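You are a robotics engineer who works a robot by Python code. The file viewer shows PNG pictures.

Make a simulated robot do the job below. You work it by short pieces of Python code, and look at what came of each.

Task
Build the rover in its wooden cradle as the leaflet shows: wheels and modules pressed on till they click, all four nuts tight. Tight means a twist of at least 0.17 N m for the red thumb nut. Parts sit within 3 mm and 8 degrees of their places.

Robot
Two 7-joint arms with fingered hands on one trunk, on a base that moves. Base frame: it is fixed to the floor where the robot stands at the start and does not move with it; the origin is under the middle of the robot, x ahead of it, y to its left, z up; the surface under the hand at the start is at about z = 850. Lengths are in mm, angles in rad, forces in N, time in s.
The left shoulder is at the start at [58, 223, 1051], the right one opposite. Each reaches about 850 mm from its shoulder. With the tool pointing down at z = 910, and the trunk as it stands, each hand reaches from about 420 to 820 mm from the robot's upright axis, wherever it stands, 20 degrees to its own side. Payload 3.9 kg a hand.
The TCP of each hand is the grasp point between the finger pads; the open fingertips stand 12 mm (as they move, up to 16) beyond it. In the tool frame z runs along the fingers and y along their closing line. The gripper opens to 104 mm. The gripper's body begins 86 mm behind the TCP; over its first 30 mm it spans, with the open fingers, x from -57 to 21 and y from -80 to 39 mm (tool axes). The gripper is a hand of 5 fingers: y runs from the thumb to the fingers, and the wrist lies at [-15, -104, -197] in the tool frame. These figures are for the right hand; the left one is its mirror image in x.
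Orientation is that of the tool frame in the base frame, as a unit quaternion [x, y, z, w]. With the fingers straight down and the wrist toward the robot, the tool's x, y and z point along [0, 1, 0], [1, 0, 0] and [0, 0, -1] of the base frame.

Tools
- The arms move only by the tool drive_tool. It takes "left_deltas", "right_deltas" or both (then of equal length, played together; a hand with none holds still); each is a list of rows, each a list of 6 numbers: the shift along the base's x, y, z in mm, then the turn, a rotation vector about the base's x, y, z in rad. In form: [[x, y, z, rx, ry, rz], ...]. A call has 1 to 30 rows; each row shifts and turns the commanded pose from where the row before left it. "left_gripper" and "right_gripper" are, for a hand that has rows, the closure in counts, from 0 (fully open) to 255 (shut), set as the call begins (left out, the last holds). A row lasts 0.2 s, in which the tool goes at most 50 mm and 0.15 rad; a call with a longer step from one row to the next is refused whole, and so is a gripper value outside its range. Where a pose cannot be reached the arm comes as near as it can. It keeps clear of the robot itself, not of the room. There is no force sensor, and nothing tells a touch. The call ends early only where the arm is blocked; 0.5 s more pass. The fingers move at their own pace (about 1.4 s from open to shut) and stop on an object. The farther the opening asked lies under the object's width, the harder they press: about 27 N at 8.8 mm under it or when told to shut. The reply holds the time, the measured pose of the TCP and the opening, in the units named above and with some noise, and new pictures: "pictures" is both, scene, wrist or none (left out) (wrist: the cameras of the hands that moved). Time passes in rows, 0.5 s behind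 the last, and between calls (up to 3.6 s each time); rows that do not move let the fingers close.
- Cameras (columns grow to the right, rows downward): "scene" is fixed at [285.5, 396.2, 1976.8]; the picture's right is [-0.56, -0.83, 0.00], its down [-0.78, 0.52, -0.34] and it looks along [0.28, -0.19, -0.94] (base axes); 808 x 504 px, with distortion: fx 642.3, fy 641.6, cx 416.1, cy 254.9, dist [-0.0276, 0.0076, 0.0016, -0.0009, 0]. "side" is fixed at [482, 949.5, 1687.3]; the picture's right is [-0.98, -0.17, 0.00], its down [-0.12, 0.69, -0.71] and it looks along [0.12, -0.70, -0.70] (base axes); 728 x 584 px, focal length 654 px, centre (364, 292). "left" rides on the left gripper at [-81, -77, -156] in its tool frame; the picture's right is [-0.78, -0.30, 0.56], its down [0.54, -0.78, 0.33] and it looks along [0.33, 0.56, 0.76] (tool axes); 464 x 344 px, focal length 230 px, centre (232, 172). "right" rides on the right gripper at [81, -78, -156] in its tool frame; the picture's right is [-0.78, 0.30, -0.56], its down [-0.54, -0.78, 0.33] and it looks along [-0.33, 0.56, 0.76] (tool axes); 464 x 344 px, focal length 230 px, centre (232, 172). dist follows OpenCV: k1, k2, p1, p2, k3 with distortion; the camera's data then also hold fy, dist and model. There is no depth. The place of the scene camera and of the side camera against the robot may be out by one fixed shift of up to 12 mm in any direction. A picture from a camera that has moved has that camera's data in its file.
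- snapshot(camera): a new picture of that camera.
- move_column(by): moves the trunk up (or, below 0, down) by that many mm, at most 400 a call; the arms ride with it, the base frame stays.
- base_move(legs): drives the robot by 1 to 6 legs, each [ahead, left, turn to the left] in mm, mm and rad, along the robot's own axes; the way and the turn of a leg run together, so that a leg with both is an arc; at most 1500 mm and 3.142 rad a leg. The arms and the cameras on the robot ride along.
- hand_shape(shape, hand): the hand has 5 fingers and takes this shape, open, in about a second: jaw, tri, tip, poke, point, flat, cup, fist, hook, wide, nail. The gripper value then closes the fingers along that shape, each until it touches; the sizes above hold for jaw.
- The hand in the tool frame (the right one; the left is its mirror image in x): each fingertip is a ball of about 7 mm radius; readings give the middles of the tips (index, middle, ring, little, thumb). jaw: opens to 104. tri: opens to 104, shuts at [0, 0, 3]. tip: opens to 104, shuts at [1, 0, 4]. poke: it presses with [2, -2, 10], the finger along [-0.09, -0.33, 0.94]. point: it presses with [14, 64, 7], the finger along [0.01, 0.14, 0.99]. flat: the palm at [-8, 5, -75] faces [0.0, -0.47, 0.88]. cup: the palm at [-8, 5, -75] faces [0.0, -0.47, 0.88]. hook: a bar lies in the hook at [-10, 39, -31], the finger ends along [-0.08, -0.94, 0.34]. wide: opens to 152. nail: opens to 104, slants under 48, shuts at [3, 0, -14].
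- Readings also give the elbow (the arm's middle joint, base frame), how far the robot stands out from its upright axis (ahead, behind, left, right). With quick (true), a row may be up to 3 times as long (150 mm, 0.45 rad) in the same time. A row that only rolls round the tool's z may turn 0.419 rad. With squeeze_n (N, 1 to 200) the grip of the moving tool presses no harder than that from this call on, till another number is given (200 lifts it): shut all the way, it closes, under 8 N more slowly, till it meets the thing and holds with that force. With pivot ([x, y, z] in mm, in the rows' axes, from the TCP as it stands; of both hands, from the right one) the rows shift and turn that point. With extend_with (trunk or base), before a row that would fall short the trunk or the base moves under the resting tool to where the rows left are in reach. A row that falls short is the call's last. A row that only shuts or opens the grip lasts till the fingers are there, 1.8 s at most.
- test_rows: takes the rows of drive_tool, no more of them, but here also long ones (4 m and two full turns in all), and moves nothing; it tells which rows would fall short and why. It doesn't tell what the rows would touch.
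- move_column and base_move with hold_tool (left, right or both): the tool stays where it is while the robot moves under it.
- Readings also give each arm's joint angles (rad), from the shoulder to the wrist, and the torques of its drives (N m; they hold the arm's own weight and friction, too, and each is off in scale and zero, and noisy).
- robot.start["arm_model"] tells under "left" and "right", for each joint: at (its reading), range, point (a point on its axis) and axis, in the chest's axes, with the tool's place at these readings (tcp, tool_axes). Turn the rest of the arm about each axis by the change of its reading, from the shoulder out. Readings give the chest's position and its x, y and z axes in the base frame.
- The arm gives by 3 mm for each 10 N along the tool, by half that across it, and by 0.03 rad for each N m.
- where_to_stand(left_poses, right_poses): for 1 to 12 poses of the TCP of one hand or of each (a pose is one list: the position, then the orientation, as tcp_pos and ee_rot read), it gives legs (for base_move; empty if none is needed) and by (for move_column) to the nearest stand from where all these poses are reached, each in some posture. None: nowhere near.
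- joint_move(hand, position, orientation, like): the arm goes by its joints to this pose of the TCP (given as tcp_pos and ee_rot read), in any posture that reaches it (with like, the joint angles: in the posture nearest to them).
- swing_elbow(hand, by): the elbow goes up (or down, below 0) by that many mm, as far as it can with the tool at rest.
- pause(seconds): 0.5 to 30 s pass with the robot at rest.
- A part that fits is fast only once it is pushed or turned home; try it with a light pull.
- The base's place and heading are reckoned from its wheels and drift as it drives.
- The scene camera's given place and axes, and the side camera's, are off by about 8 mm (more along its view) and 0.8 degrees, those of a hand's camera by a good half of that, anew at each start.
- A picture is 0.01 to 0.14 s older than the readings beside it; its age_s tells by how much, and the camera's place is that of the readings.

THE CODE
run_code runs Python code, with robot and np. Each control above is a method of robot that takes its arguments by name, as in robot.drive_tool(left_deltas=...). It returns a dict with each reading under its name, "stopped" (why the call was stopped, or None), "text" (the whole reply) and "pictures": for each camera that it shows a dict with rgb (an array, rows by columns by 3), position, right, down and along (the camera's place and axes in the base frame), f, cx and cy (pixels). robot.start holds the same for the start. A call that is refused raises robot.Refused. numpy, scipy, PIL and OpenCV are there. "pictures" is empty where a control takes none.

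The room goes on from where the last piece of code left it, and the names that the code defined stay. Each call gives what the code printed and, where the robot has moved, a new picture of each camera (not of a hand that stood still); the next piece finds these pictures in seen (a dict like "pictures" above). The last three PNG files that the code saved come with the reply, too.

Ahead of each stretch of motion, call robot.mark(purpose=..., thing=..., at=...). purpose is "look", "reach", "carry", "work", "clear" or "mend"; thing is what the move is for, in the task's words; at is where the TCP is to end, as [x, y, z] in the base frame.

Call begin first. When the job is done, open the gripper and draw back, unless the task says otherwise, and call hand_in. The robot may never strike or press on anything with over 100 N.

Request:
begin()

```text
The code runs in /workdir/runs/start0.
time_s: 0.0
left_tcp_pos: [422.7, 352.3, 1119.7]
left_ee_rot: [0.706, 0.708, 0.0, 0.0]
left_width: 103.7
left_shape: jaw
left_fingertips: [[-5.6, 58.7, 2.9], [11.1, 58.8, 3.9], [27.4, 60.3, 0.4], [43.3, 57.4, -18.8], [-0.1, -59.2, 1.5]]
left_joint angles: [0.154, 2.026, 0.613, 1.902, 1.88, -1.367, 0.574]
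left_joint torques: [6.63, 10.81, 5.72, -3.41, -0.43, 0.66, 0.04]
left_elbow: [76.8, 511.1, 1204.8]
right_tcp_pos: [432.6, -56.5, 1165.2]
right_ee_rot: [0.707, 0.707, -0.001, -0.001]
right_width: 103.5
right_shape: jaw
right_fingertips: [[6.4, 58.3, 2.7], [-11.0, 58.9, 3.6], [-28.4, 59.3, 0.5], [-42.7, 56.7, -18.6], [-0.4, -58.9, 2.4]]
right_joint angles: [2.456, 0.463, -1.389, 1.731, -1.471, 1.772, -1.855]
right_joint torques: [11.99, -0.41, 5.02, -2.9, -0.8, -0.27, -0.04]
right_elbow: [284.2, -352.5, 1251.2]
trunk travel left (down, up): [-175.0, 216.0]
robot x, y, heading: [-1.5, 0.1, 0.001]
stands out: [509.0, 424.0, 592.0, 416.0]
chest position: [18.9, 2.9, 1056.9]
chest axes: [[0.9859, -0.0002, -0.1674], [0.0, 1.0, -0.0013], [0.1674, 0.0013, 0.9859]]
at 0 s; pictures: scene, right, left, side
```

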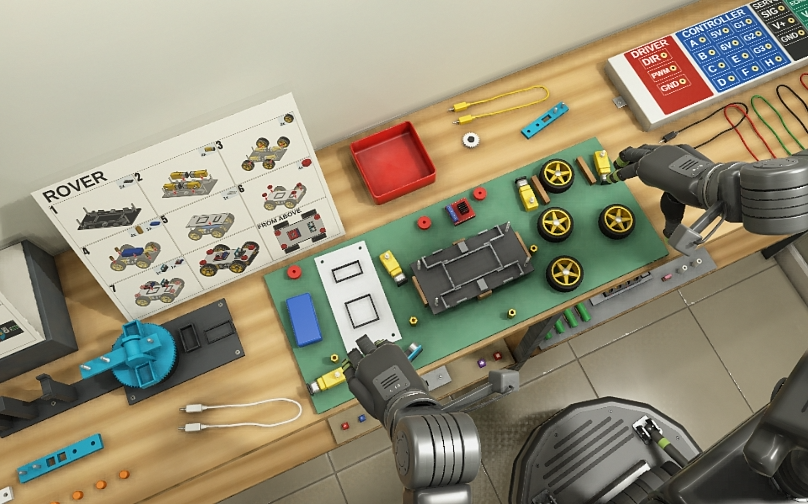

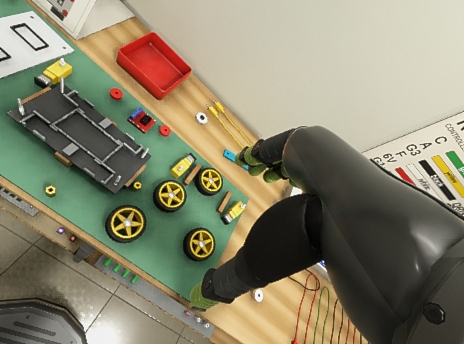

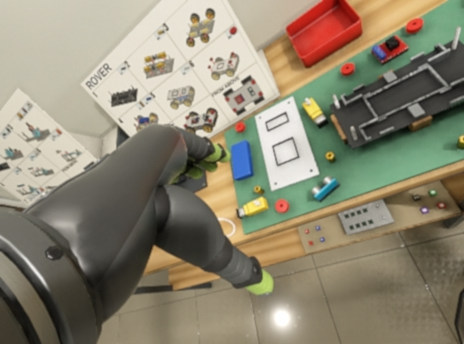

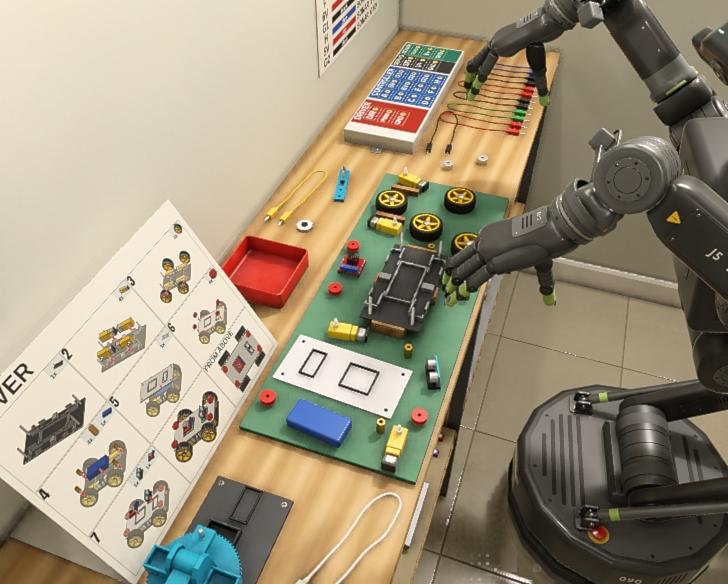

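```python
import numpy as np, cv2, os, json
from PIL import Image
print(robot.start.keys())
P=robot.start['pictures']
for k,v in P.items():
    print(k,{a:(b if a!='rgb' else b.shape) for a,b in v.items()})
print(robot.start['arm_model'])
print(os.getcwd(), os.listdir('.'))
def crop(img,x0,y0,x1,y1,s,name,interp=cv2.INTER_CUBIC):
    c=cv2.resize(img[y0:y1,x0:x1],None,fx=s,fy=s,interpolation=interp)
    Image.fromarray(c).save(name); return c
crop(P['scene']['rgb'],20,80,360,330,4,'a.png')
crop(P['side']['rgb'],0,190,290,584,3.5,'b.png')
crop(P['scene']['rgb'],250,120,680,430,3.5,'c.png')
```

```text
dict_keys(['stopped', 'text', 'time_s', 'left_tcp_pos', 'left_ee_rot', 'left_width', 'left_shape', 'left_fingertips', 'left_joint angles', 'left_joint torques', 'left_elbow', 'right_tcp_pos', 'right_ee_rot', 'right_width', 'right_shape', 'right_fingertips', 'right_joint angles', 'right_joint torques', 'right_elbow', 'trunk travel left (down, up)', 'robot x, y, heading', 'stands out', 'chest position', 'chest axes', 'pictures', 'arm_model'])
scene {'position': array([ 285.5,  396.2, 1976.8]), 'right': array([-0.5574, -0.8303,  0.    ]), 'down': array([-0.7805,  0.5239, -0.3411]), 'along': array([ 0.2832, -0.1901, -0.94  ]), 'f': 642.3, 'cx': 416.1, 'cy': 254.9, 'fy': 641.6, 'dist': array([-0.0276,  0.0076,  0.0016, -0.0009,  0.    ]), 'model': 'radial', 'age_s': 0.026, 'rgb': (504, 808, 3)}
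right {'position': array([ 357. ,   25.1, 1320.3]), 'right': array([ 0.2953, -0.7767,  0.5564]), 'down': array([-0.7782, -0.5333, -0.3315]), 'along': array([ 0.5543, -0.335 , -0.762 ]), 'f': 230.4, 'cx': 232.0, 'cy': 172.0, 'age_s': 0.02, 'rgb': (344, 464, 3)}
left {'position': array([ 346.8,  272.6, 1274.5]), 'right': array([-0.2961, -0.7764, -0.5565]), 'down': array([-0.7774,  0.5343, -0.3319]), 'along': array([ 0.555 ,  0.3344, -0.7617]), 'f': 230.4, 'cx': 232.0, 'cy': 172.0, 'age_s': 0.039, 'rgb': (344, 464, 3)}
side {'position': array([ 482. ,  949.5, 1687.3]), 'right': array([-0.9849, -0.1732,  0.    ]), 'down': array([-0.1218,  0.6929, -0.7106]), 'along': array([ 0.1231, -0.6999, -0.7035]), 'f': 653.9, 'cx': 364.0, 'cy': 292.0, 'age_s': 0.041, 'rgb': (584, 728, 3)}
{'left': {'at': [0.15324, 2.02703, 0.61174, 1.90241, 1.87972, -1.36677, 0.57491], 'range': [[-1.15192, 2.96706], [-0.40143, 2.56563], [-2.56563, 2.56563], [0.03491, 2.51327], [-2.86234, 2.86234], [-2.00713, 2.00713], [-3.00197, 3.00197]], 'point': [[38.9, 152.2, 0.7], [38.9, 221.7, 0.8], [32.2, 309.9, 43.7], [31.2, 510.5, 156.5], [103.6, 474.3, 213.2], [250.1, 364.9, 307.4], [290.1, 365.0, 269.7]], 'axis': [[0.0002, -1.0, -0.0013], [0.9881, 0.0, 0.1536], [0.0679, -0.8971, -0.4365], [0.6803, 0.3617, -0.6375], [-0.7121, 0.532, -0.4581], [-0.3721, -0.8393, -0.3963], [-0.7272, -0.0016, 0.6864]], 'slides': [False, False, False, False, False, False, False], 'tcp': [386.1, 350.3, 130.5], 'tool_axes': [[-0.0012, 1.0, 0.001], [0.9858, 0.0011, 0.1677], [0.1677, 0.0012, -0.9858]]}, 'right': {'at': [2.45498, 0.46234, -1.38893, 1.73119, -1.47166, 1.77064, -1.85563], 'range': [[-1.15192, 2.96706], [-0.40143, 2.56563], [-2.56563, 2.56563], [0.03491, 2.51327], [-2.86234, 2.86234], [-2.00713, 2.00713], [-3.00197, 3.00197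]], 'point': [[39.0, -154.9, 0.3], [39.0, -224.4, 0.2], [94.7, -268.3, 68.2], [227.4, -353.2, 236.1], [243.4, -268.3, 284.0], [252.8, -75.0, 353.7], [292.7, -75.0, 315.9]], 'axis': [[0.0002, -1.0, -0.0013], [0.774, 0.001, -0.6332], [0.5668, -0.4469, 0.6922], [-0.8123, -0.1628, 0.5601], [0.0454, 0.9397, 0.3389], [-0.659, 0.2831, -0.6968], [0.7268, 0.0013, -0.6868]], 'slides': [False, False, False, False, False, False, False], 'tcp': [388.7, -59.7, 176.7], 'tool_axes': [[0.0006, 1.0, 0.0025], [0.9859, -0.001, 0.1671], [0.1671, 0.0024, -0.9859]]}}
/workdir/runs/start0 ['now.json', '.link', '.new', '.mark', '.shown', 'printed.txt', 'pics']
at 0 s; pictures: a.png, b.png, c.png
```

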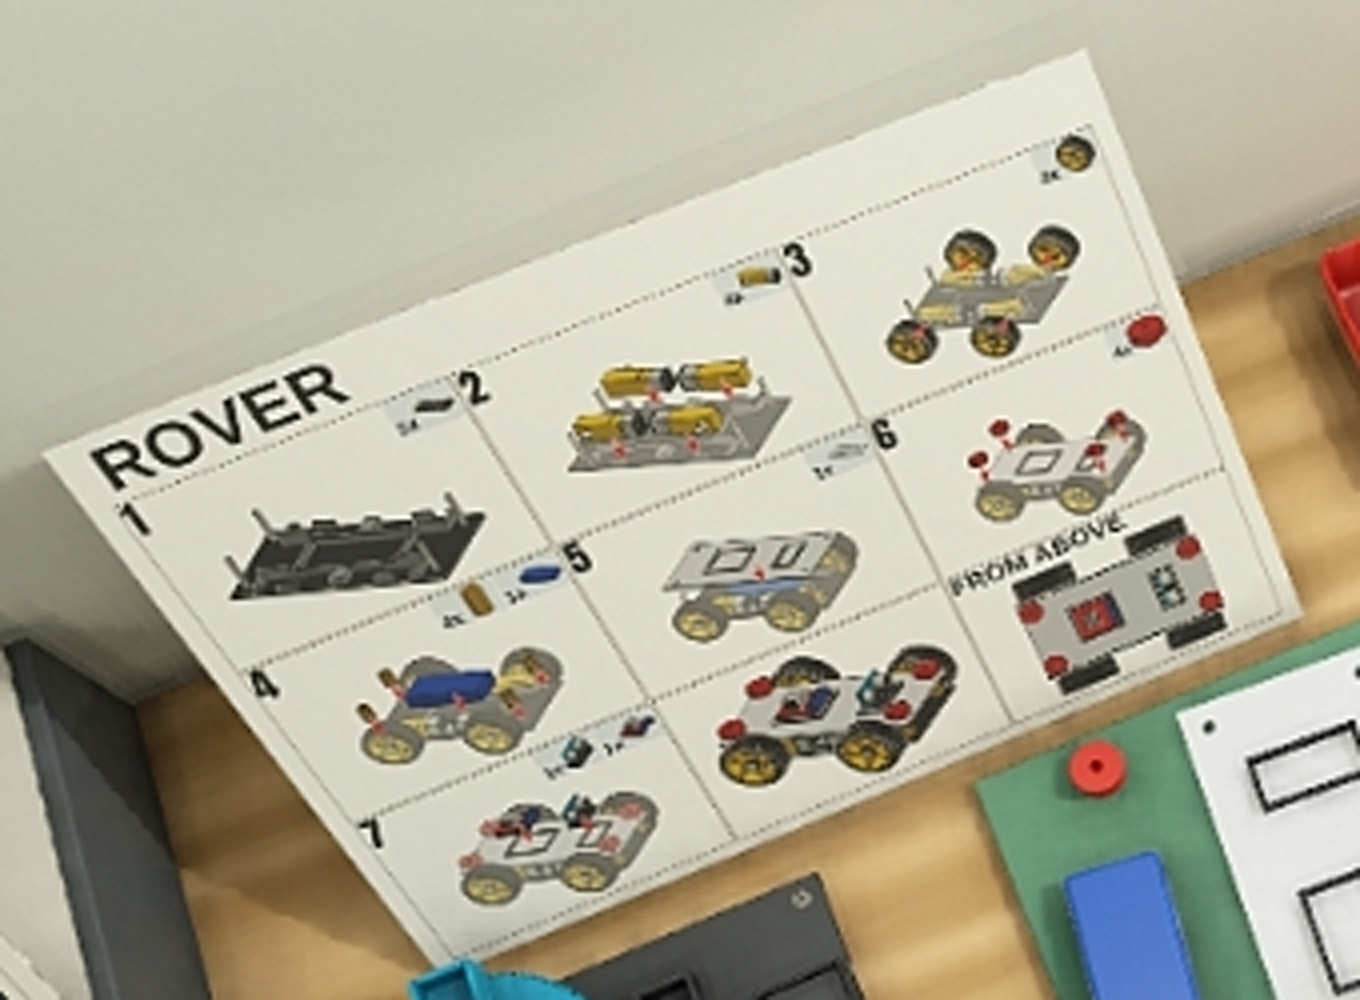

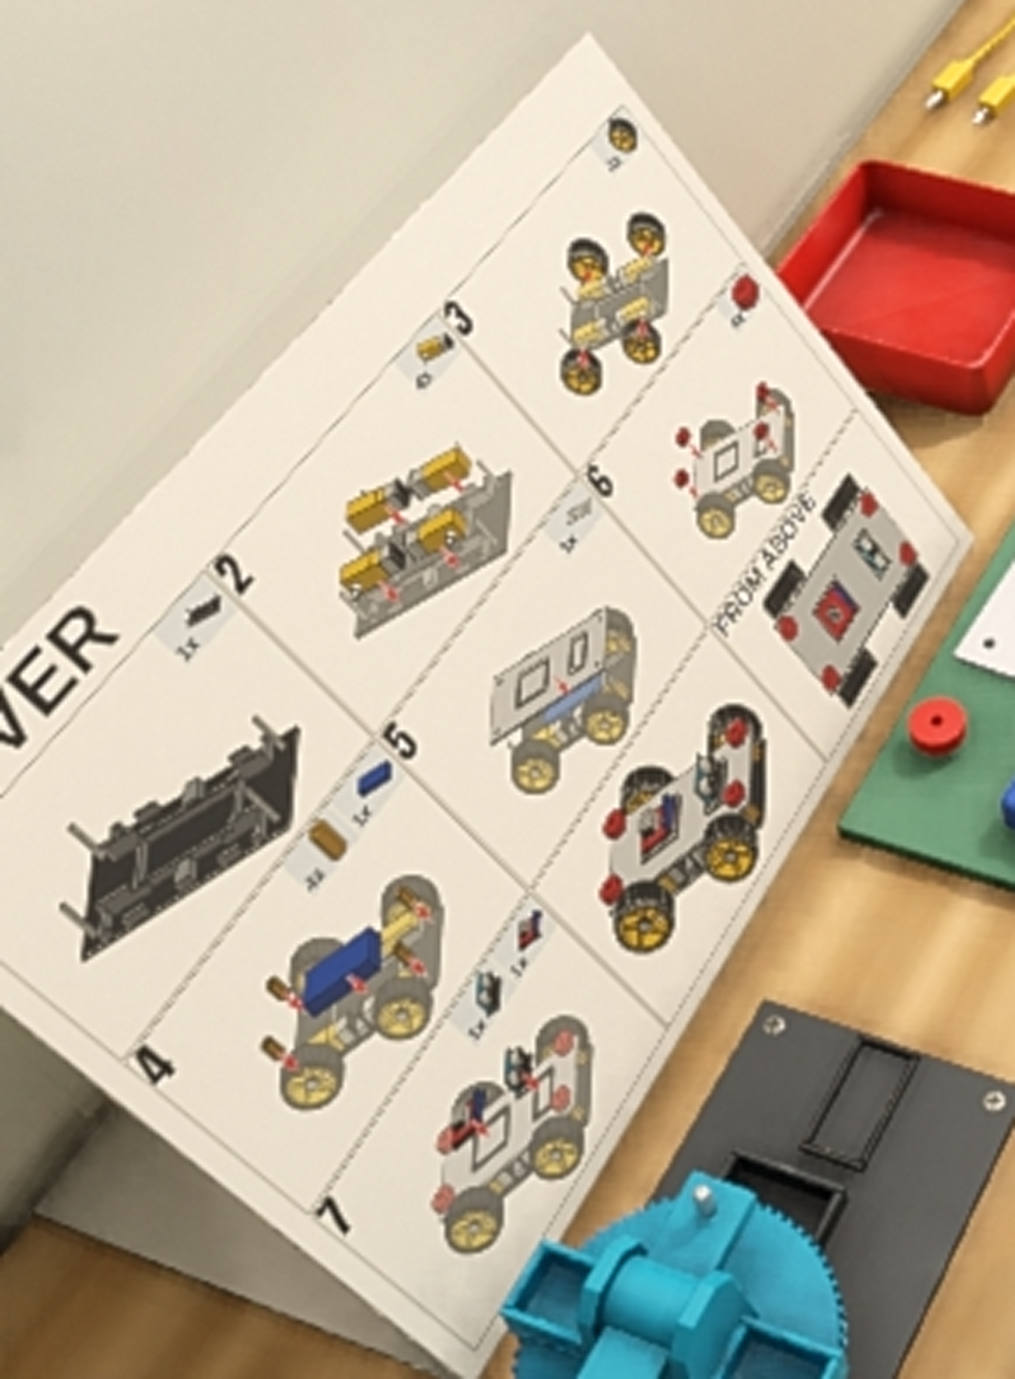

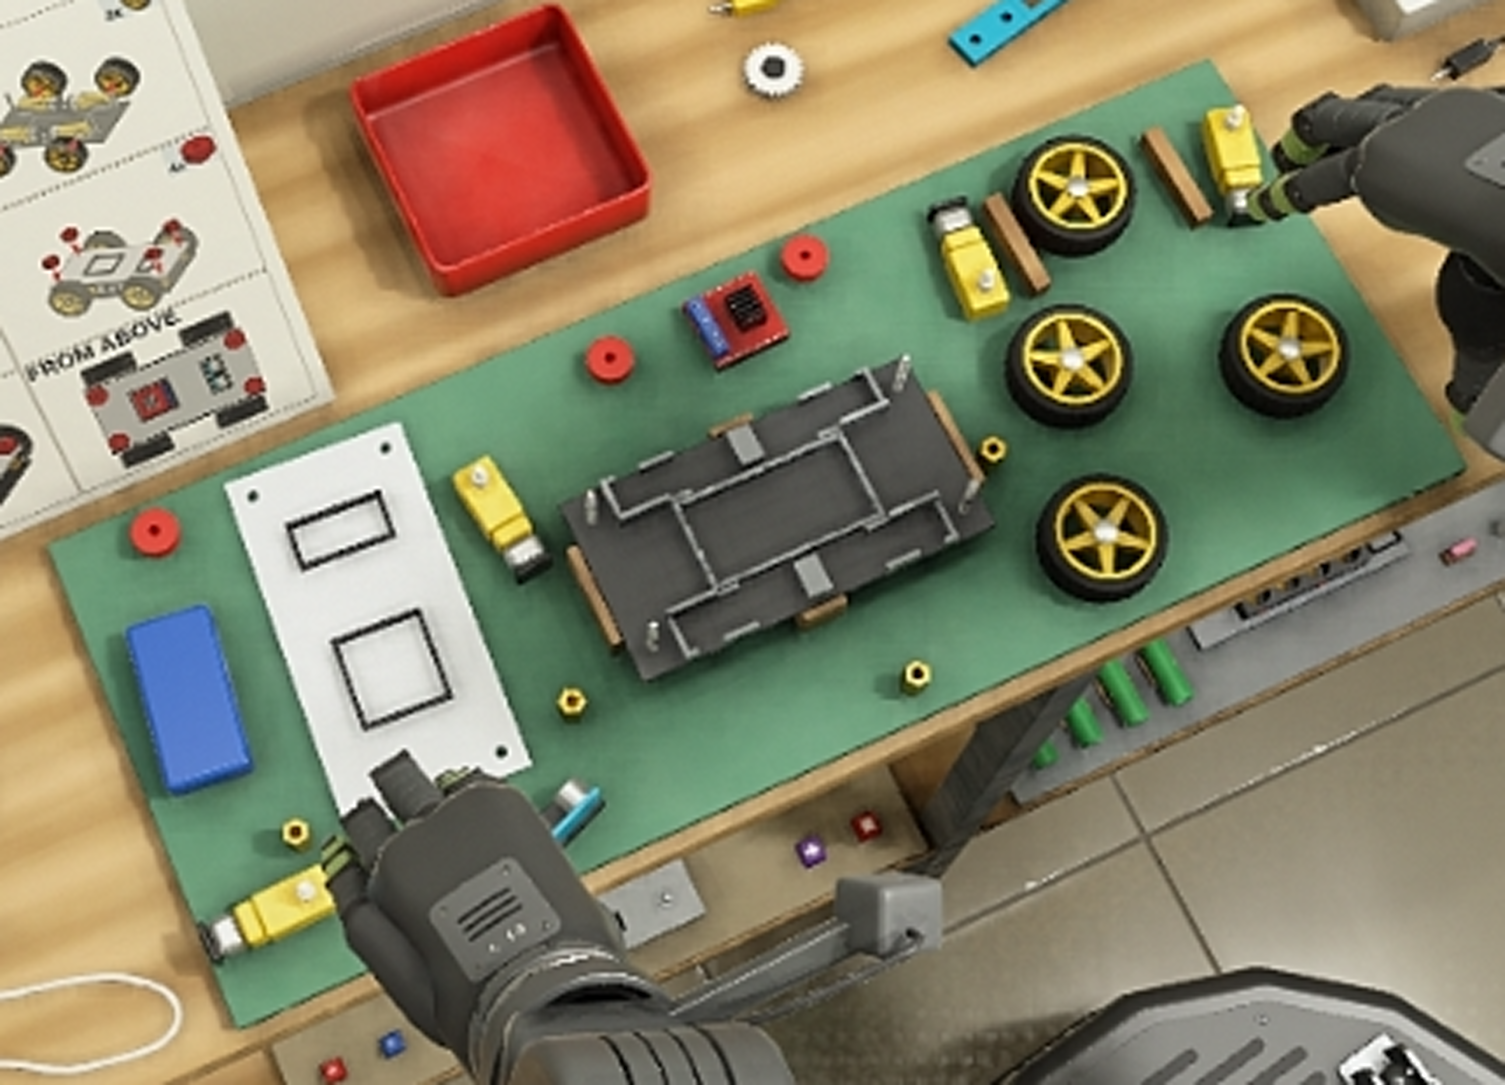

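```python
import time
def snap(cam,n=1):
    acc=None
    for i in range(n):
        r=robot.snapshot(camera=cam)
        p=r['pictures'][cam]
        acc=p['rgb'].astype(np.float32) if acc is None else acc+p['rgb']
    p=dict(p); p['rgb']=np.clip(acc/n+0.5,0,255).astype(np.uint8); p['r']={k:v for k,v in r.items() if k not in('pictures','text')}
    return p
t0=time.time()
S0={c:snap(c,6) for c in ['scene','side','left','right']}
print(time.time()-t0, S0['right']['r']['time_s'])
for c in S0: print(c,S0[c]['position'],S0[c]['right'],S0[c]['down'],S0[c]['along'],np.abs(S0[c]['rgb'].astype(float)-P[c]['rgb']).mean())
def Rcam(p): return np.array([p['right'],p['down'],p['along']],float)
def proj(p,X):
    X=np.atleast_2d(np.array(X,float)); c=(X-p['position'])@Rcam(p).T
    x=c[:,0]/c[:,2]; y=c[:,1]/c[:,2]
    if p.get('dist') is not None:
        k1,k2,p1,p2,k3=p['dist']; r2=x*x+y*y; d=1+k1*r2+k2*r2**2+k3*r2**3
        x,y=x*d+2*p1*x*y+p2*(r2+2*x*x), y*d+p1*(r2+2*y*y)+2*p2*x*y
    return np.stack([p['f']*x+p['cx'],p.get('fy',p['f'])*y+p['cy']],1)
def ray(p,uv):
    uv=np.atleast_2d(np.array(uv,float))
    x=(uv[:,0]-p['cx'])/p['f']; y=(uv[:,1]-p['cy'])/p.get('fy',p['f'])
    if p.get('dist') is not None:
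        k1,k2,p1,p2,k3=p['dist']; x0,y0=x.copy(),y.copy()
        for i in range(10):
            r2=x*x+y*y; d=1+k1*r2+k2*r2**2+k3*r2**3
            x,y=(x0-2*p1*x*y-p2*(r2+2*x*x))/d,(y0-p1*(r2+2*y*y)-2*p2*x*y)/d
    d=np.stack([x,y,np.ones_like(x)],1)@Rcam(p)
    return d/np.linalg.norm(d,axis=1,keepdims=True)
def onz(p,uv,z):
    d=ray(p,uv); t=(z-p['position'][2])/d[:,2]
    return p['position']+d*t[:,None]
def tri(obs):
    A=np.zeros((3,3)); b=np.zeros(3)
    for p,uv in obs:
        d=ray(p,uv)[0]; M=np.eye(3)-np.outer(d,d); A+=M; b+=M@p['position']
    X=np.linalg.solve(A,b)
    return X,[np.round(proj(p,X)[0]-uv,1) for p,uv in obs]
def ortho(p,x0,x1,y0,y1,z,s,grid=0):
    # picture: up=+x, left=+y
    xs=x1-(np.arange(int((x1-x0)*s))+.5)/s; ys=y1-(np.arange(int((y1-y0)*s))+.5)/s
    Y,X=np.meshgrid(ys,xs); uv=proj(p,np.stack([X.ravel(),Y.ravel(),np.full(X.size,z)],1)).astype(np.float32)
    im=cv2.remap(p['rgb'],uv[:,0].reshape(X.shape),uv[:,1].reshape(X.shape),cv2.INTER_CUBIC)
    if grid:
        im=im.copy()
        for gx in range(int(np.ceil(x0/grid)*grid),int(x1),grid):
            r=int((x1-gx)*s); cv2.line(im,(0,r),(12,r),(255,0,255),1); cv2.putText(im,str(gx),(14,r+4),0,0.4,(255,0,255),1)
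            for gy in range(int(np.ceil(y0/grid)*grid),int(y1),grid):
                c=int((y1-gy)*s); cv2.drawMarker(im,(c,r),(255,0,255),cv2.MARKER_CROSS,5,1)
        for gy in range(int(np.ceil(y0/grid)*grid),int(y1),grid):
            c=int((y1-gy)*s); cv2.putText(im,str(gy),(c-12,12),0,0.4,(255,0,255),1)
    return im
def save(im,n): Image.fromarray(im).save(n)
save(ortho(S0['scene'],370,750,-150,600,852,2,50),'a.png')
save(ortho(S0['side'],370,750,-150,600,852,2,50),'b.png')
save(ortho(S0['right'],370,750,-150,600,852,2,50),'c.png')
```

```text
Traceback (most recent call last):
  File "code2", line 13, in <module>
    print(time.time()-t0, S0['right']['r']['time_s'])
                          ~~~~~~~~~~~~~~~~^^^^^^^^^^
KeyError: 'time_s'
at 0 s; pictures: none, as the robot has not moved
```

```python
print(S0['right']['r'])
for c in S0: print(c,S0[c]['position'],S0[c]['right'],S0[c]['down'],S0[c]['along'],np.abs(S0[c]['rgb'].astype(float)-P[c]['rgb']).mean())
def Rcam(p): return np.array([p['right'],p['down'],p['along']],float)
def proj(p,X):
    X=np.atleast_2d(np.array(X,float)); c=(X-p['position'])@Rcam(p).T
    x=c[:,0]/c[:,2]; y=c[:,1]/c[:,2]
    if p.get('dist') is not None:
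        k1,k2,p1,p2,k3=p['dist']; r2=x*x+y*y; d=1+k1*r2+k2*r2**2+k3*r2**3
        x,y=x*d+2*p1*x*y+p2*(r2+2*x*x), y*d+p1*(r2+2*y*y)+2*p2*x*y
    return np.stack([p['f']*x+p['cx'],p.get('fy',p['f'])*y+p['cy']],1)
def ray(p,uv):
    uv=np.atleast_2d(np.array(uv,float))
    x=(uv[:,0]-p['cx'])/p['f']; y=(uv[:,1]-p['cy'])/p.get('fy',p['f'])
    if p.get('dist') is not None:
        k1,k2,p1,p2,k3=p['dist']; x0,y0=x.copy(),y.copy()
        for i in range(10):
            r2=x*x+y*y; d=1+k1*r2+k2*r2**2+k3*r2**3
            x,y=(x0-2*p1*x*y-p2*(r2+2*x*x))/d,(y0-p1*(r2+2*y*y)-2*p2*x*y)/d
    d=np.stack([x,y,np.ones_like(x)],1)@Rcam(p)
    return d/np.linalg.norm(d,axis=1,keepdims=True)
def onz(p,uv,z):
    d=ray(p,uv); t=(z-p['position'][2])/d[:,2]
    return p['position']+d*t[:,None]
def tri(obs):
    A=np.zeros((3,3)); b=np.zeros(3)
    for p,uv in obs:
        d=ray(p,uv)[0]; M=np.eye(3)-np.outer(d,d); A+=M; b+=M@p['position']
    X=np.linalg.solve(A,b)
    return X,[np.round(proj(p,X)[0]-uv,1) for p,uv in obs]
def ortho(p,x0,x1,y0,y1,z,s,grid=0):
    # picture: up=+x, left=+y
    xs=x1-(np.arange(int((x1-x0)*s))+.5)/s; ys=y1-(np.arange(int((y1-y0)*s))+.5)/s
    Y,X=np.meshgrid(ys,xs); uv=proj(p,np.stack([X.ravel(),Y.ravel(),np.full(X.size,z)],1)).astype(np.float32)
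    im=cv2.remap(p['rgb'],uv[:,0].reshape(X.shape),uv[:,1].reshape(X.shape),cv2.INTER_CUBIC)
    if grid:
        im=im.copy()
        for gx in range(int(np.ceil(x0/grid)*grid),int(x1),grid):
            r=int((x1-gx)*s); cv2.line(im,(0,r),(12,r),(255,0,255),1); cv2.putText(im,str(gx),(14,r+4),0,0.4,(255,0,255),1)
            for gy in range(int(np.ceil(y0/grid)*grid),int(y1),grid):
                c=int((y1-gy)*s); cv2.drawMarker(im,(c,r),(255,0,255),cv2.MARKER_CROSS,5,1)
        for gy in range(int(np.ceil(y0/grid)*grid),int(y1),grid):
            c=int((y1-gy)*s); cv2.putText(im,str(gy),(c-12,12),0,0.4,(255,0,255),1)
    return im
def save(im,n): Image.fromarray(im).save(n)
save(ortho(S0['scene'],370,750,-150,600,852,2,50),'a.png')
save(ortho(S0['side'],370,750,-150,600,852,2,50),'b.png')
save(ortho(S0['right'],370,750,-150,600,852,2,50),'c.png')
```

```text
{'stopped': None, 'taken': ''}
scene [ 285.5  396.2 1976.8] [-0.5574 -0.8303  0.    ] [-0.7805  0.5239 -0.3411] [ 0.2832 -0.1901 -0.94  ] 0.6189068311593064
side [ 482.   949.5 1687.3] [-0.9849 -0.1732  0.    ] [-0.1218  0.6929 -0.7106] [ 0.1231 -0.6999 -0.7035] 0.6194835415725827
left [ 346.8  272.6 1274.5] [-0.2961 -0.7764 -0.5565] [-0.7774  0.5343 -0.3319] [ 0.555   0.3344 -0.7617] 0.7252071638599304
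right [ 357.    25.1 1320.3] [ 0.2953 -0.7767  0.5564] [-0.7782 -0.5333 -0.3315] [ 0.5543 -0.335  -0.762 ] 2.6881265036086606
at 0 s; pictures: a.png, b.png, c.png
```

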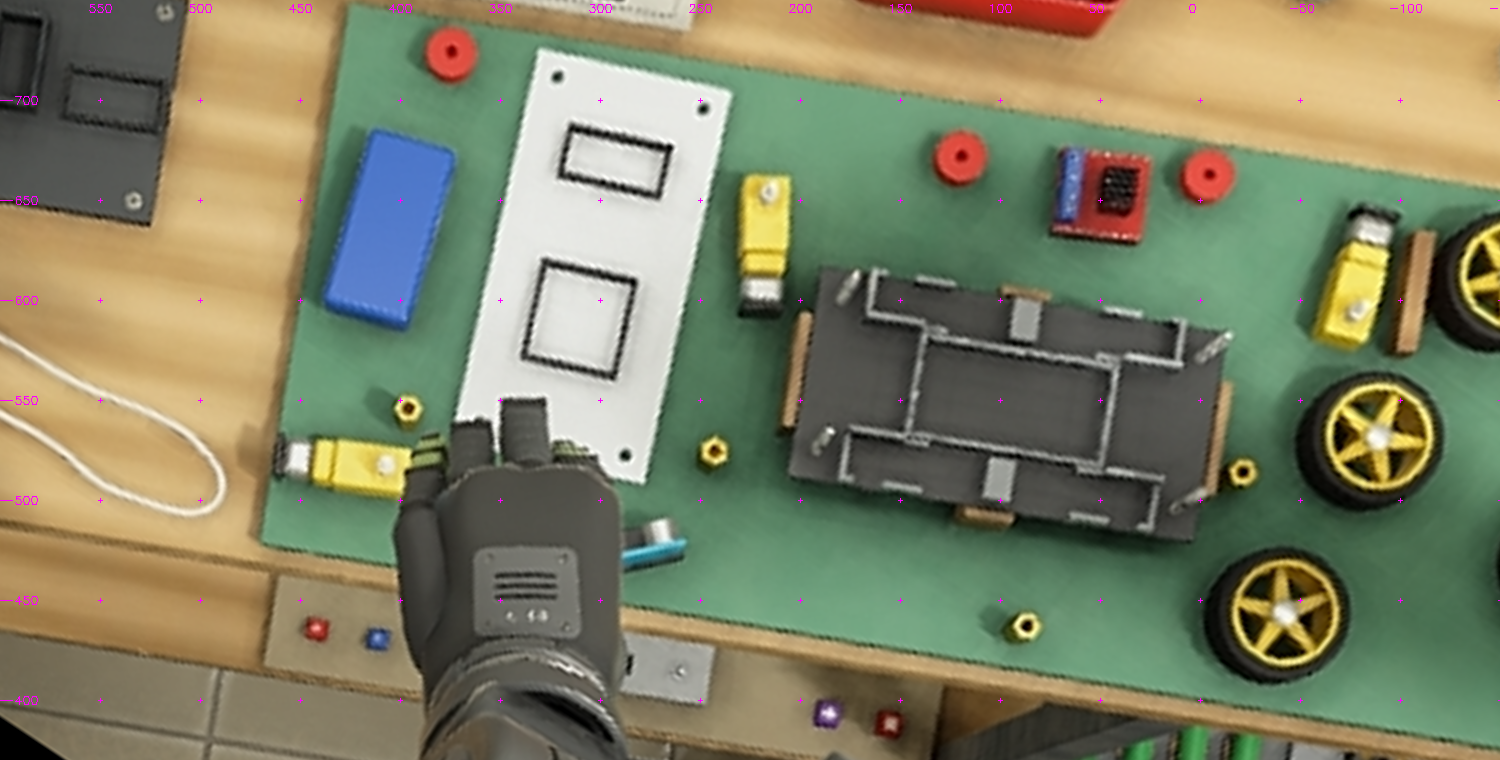

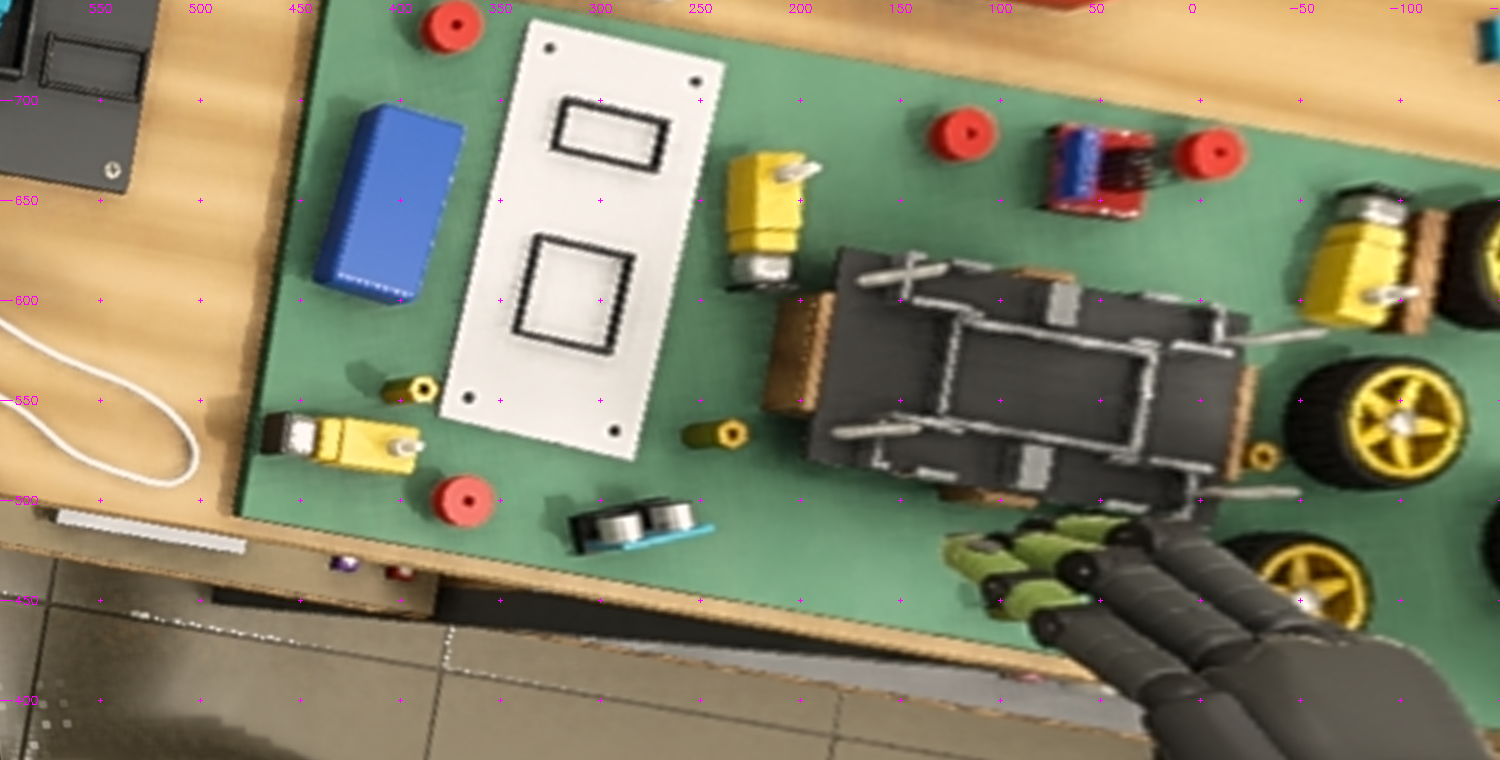

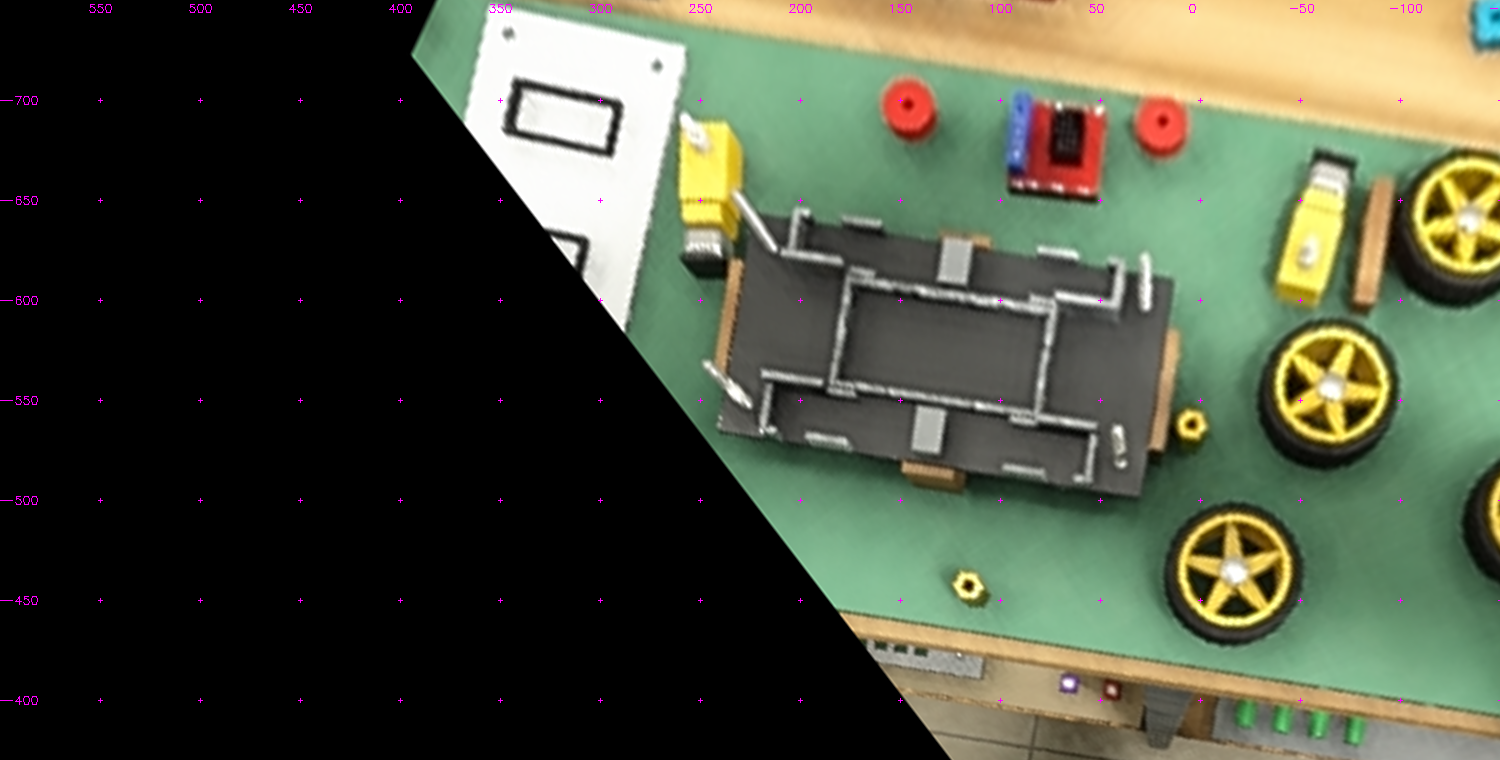

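```python
# leaflet corners
sc=np.array([[20+44/4,80+453/4],[20+1086/4,80+48/4],[20+1302/4,80+613/4],[20+440/4,80+990/4]])-0.5
W,H=1680,1190
def rect(img,src,dst):
    Hm=cv2.getPerspectiveTransform(np.float32(dst),np.float32(src))
    return cv2.warpPerspective(img,Hm,(W,H),flags=cv2.INTER_LANCZOS4|cv2.WARP_INVERSE_MAP)
A=rect(S0['scene']['rgb'],sc,[[0,0],[W,0],[W,H],[0,H]])
save(A,'a.png')
# side: TR, BR, BL corners + SIFT-less manual: use grid points
sd=np.array([[590,32],[972,538],[478,1385],[208,572]])/3.5+[0,190]-0.5
Hs=cv2.getPerspectiveTransform(np.float32(sc),np.float32([[0,0],[W,0],[W,H],[0,H]]))
q=cv2.perspectiveTransform(np.float32([[[20+450/4-.5,80+370/4-.5]]]),Hs)[0,0]
B=rect(S0['side']['rgb'],sd,[[W,0],[W,H],[0,H],q])
save(B,'b.png')
crop(S0['left']['rgb'],70,0,290,150,6,'c.png')
```

```text
at 0 s; pictures: a.png, b.png, c.png
```

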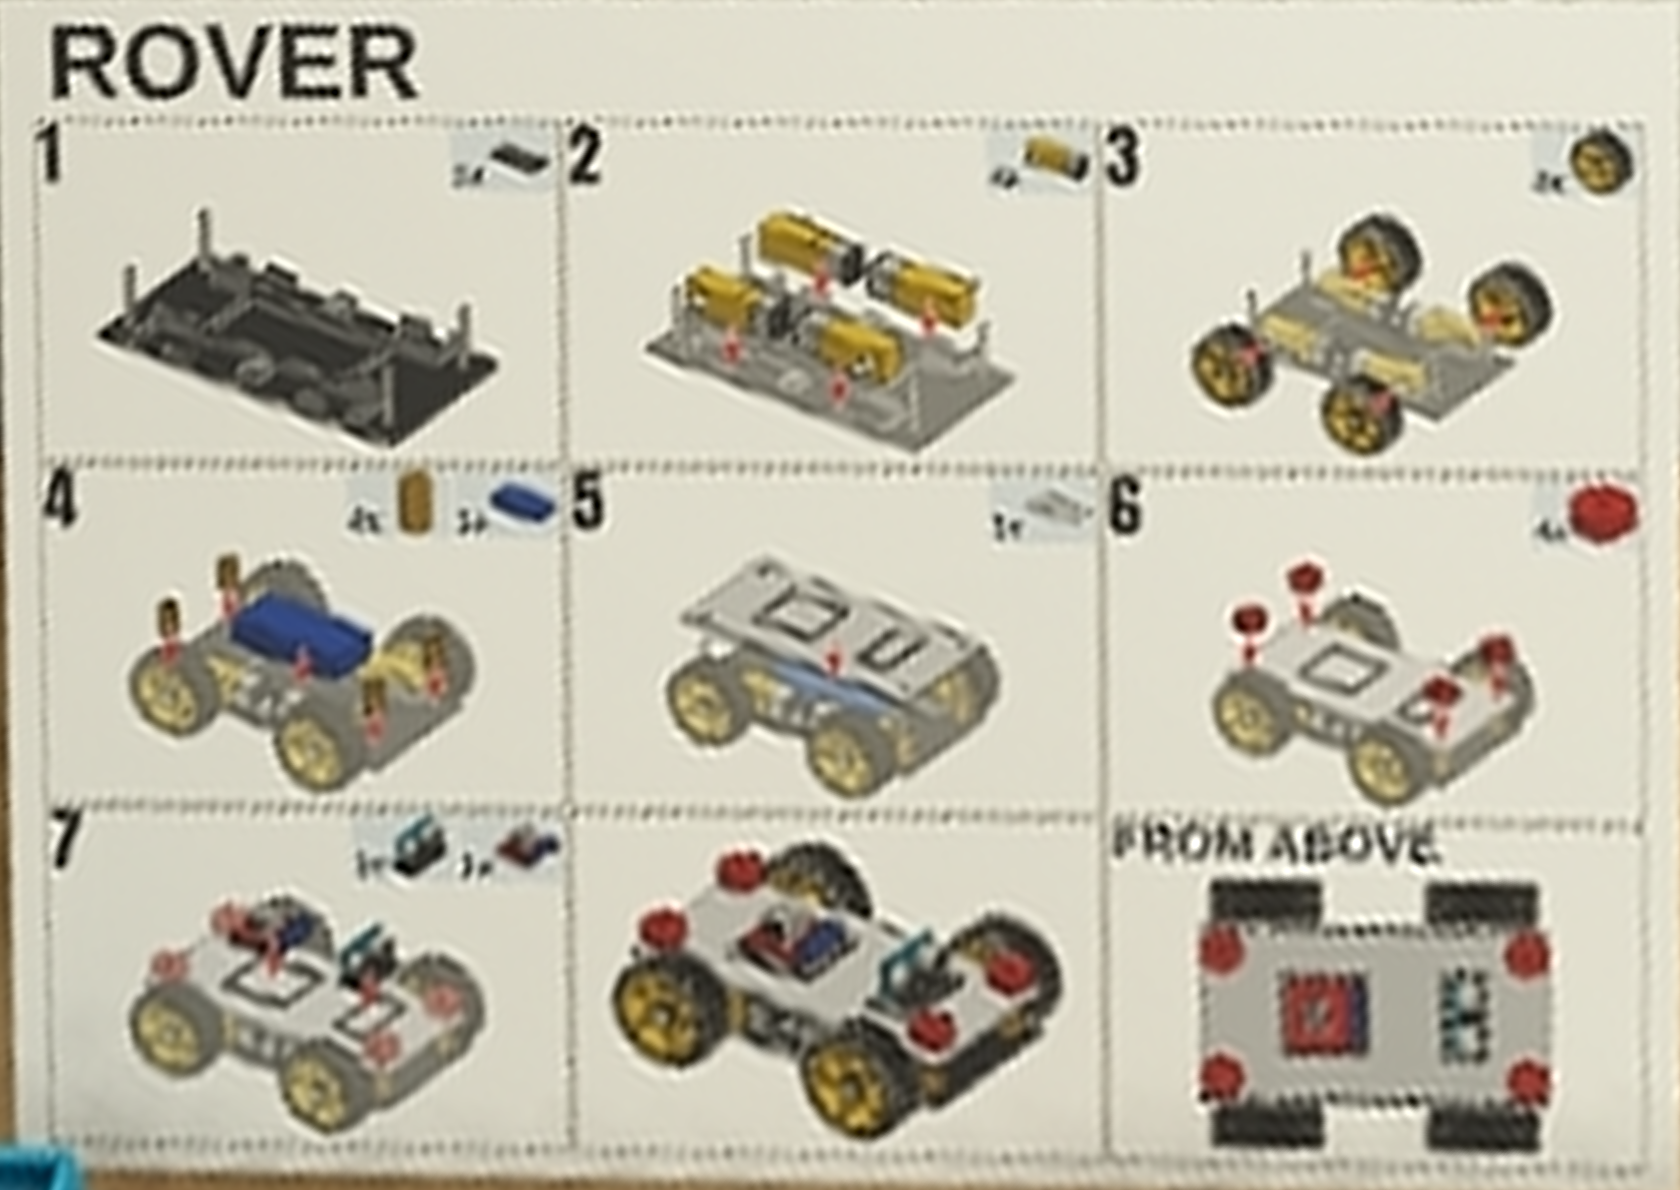

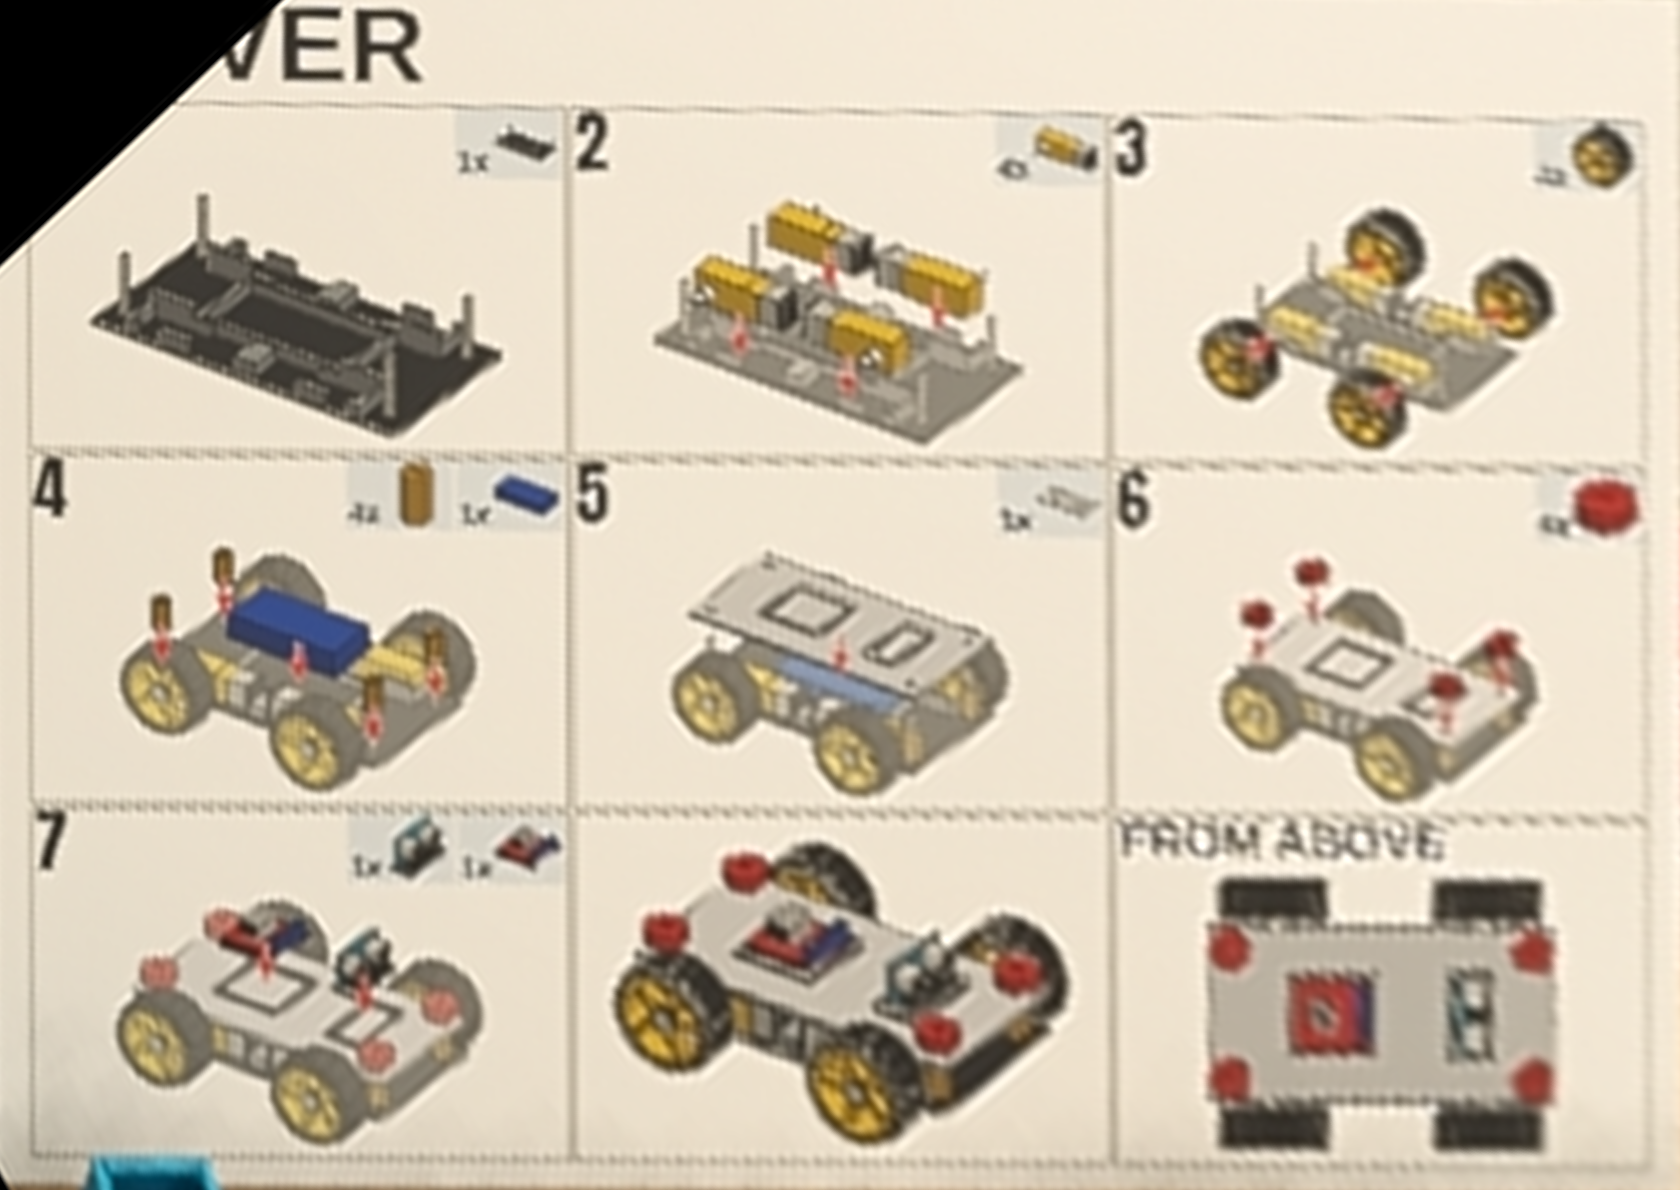

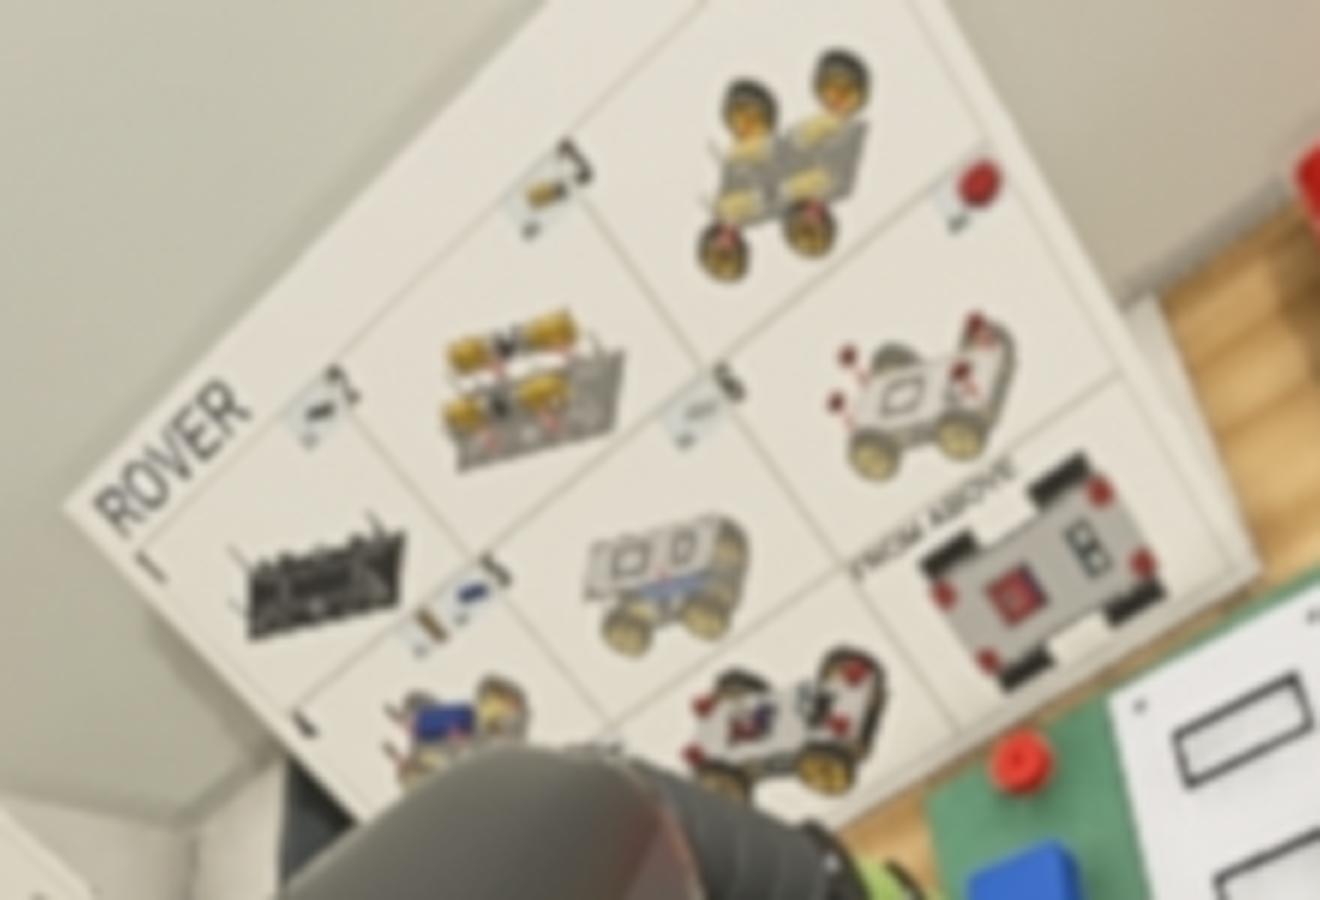

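```python
print(os.cpu_count())
def zoom(p,x0,y0,x1,y1,s,name=None,pts=None,lines=None,tick=10,gamma=1.0):
    img=p['rgb'] if isinstance(p,dict) else p
    x0,y0,x1,y1=int(x0),int(y0),int(x1),int(y1)
    M=np.array([[1/s,0,x0],[0,1/s,y0]],float)   # zoomed pixel (i,j) -> source x0+i/s
    c=cv2.warpAffine(img,M,(int((x1-x0)*s),int((y1-y0)*s)),flags=cv2.INTER_CUBIC|cv2.WARP_INVERSE_MAP)
    if gamma!=1: c=(255*(c/255.)**gamma).astype(np.uint8)
    c=np.ascontiguousarray(c)
    if tick:
        for x in range((x0//tick+1)*tick,x1,tick):
            cv2.line(c,(int((x-x0)*s),0),(int((x-x0)*s),6),(255,0,255),1)
            if x%(2*tick)==0: cv2.putText(c,str(x),(int((x-x0)*s)-12,18),0,0.4,(255,0,255),1)
        for y in range((y0//tick+1)*tick,y1,tick):
            cv2.line(c,(0,int((y-y0)*s)),(6,int((y-y0)*s)),(255,0,255),1)
            if y%(2*tick)==0: cv2.putText(c,str(y),(8,int((y-y0)*s)+4),0,0.4,(255,0,255),1)
    f=lambda q:(int(round((q[0]-x0)*s*16)),int(round((q[1]-y0)*s*16)))
    if lines:
        for L in lines:
            col=(0,255,255)
            if isinstance(L,tuple): L,col=L
            if np.abs(np.array(L)).max()>1e4: continue
            cv2.polylines(c,[np.array([f(q) for q in L],np.int32)],False,col,1,cv2.LINE_AA,4)
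    if pts is not None:
        it=pts.items() if isinstance(pts,dict) else enumerate(pts)
        for k,q in it:
            if np.abs(np.array(q)).max()>1e4: continue
            cv2.circle(c,f(q),3*16,(255,0,255),1,cv2.LINE_AA,4)
            if isinstance(pts,dict): cv2.putText(c,str(k),(int((q[0]-x0)*s)+6,int((q[1]-y0)*s)-4),0,0.38,(255,0,255),1)
    if name: save(c,name)
    return c
zoom(S0['scene'],255,230,455,420,7,'a.png'); zoom(S0['scene'],400,170,560,330,8,'b.png'); zoom(S0['scene'],500,125,680,305,7,'c.png');
```

```text
2
at 0 s; pictures: a.png, b.png, c.png
```

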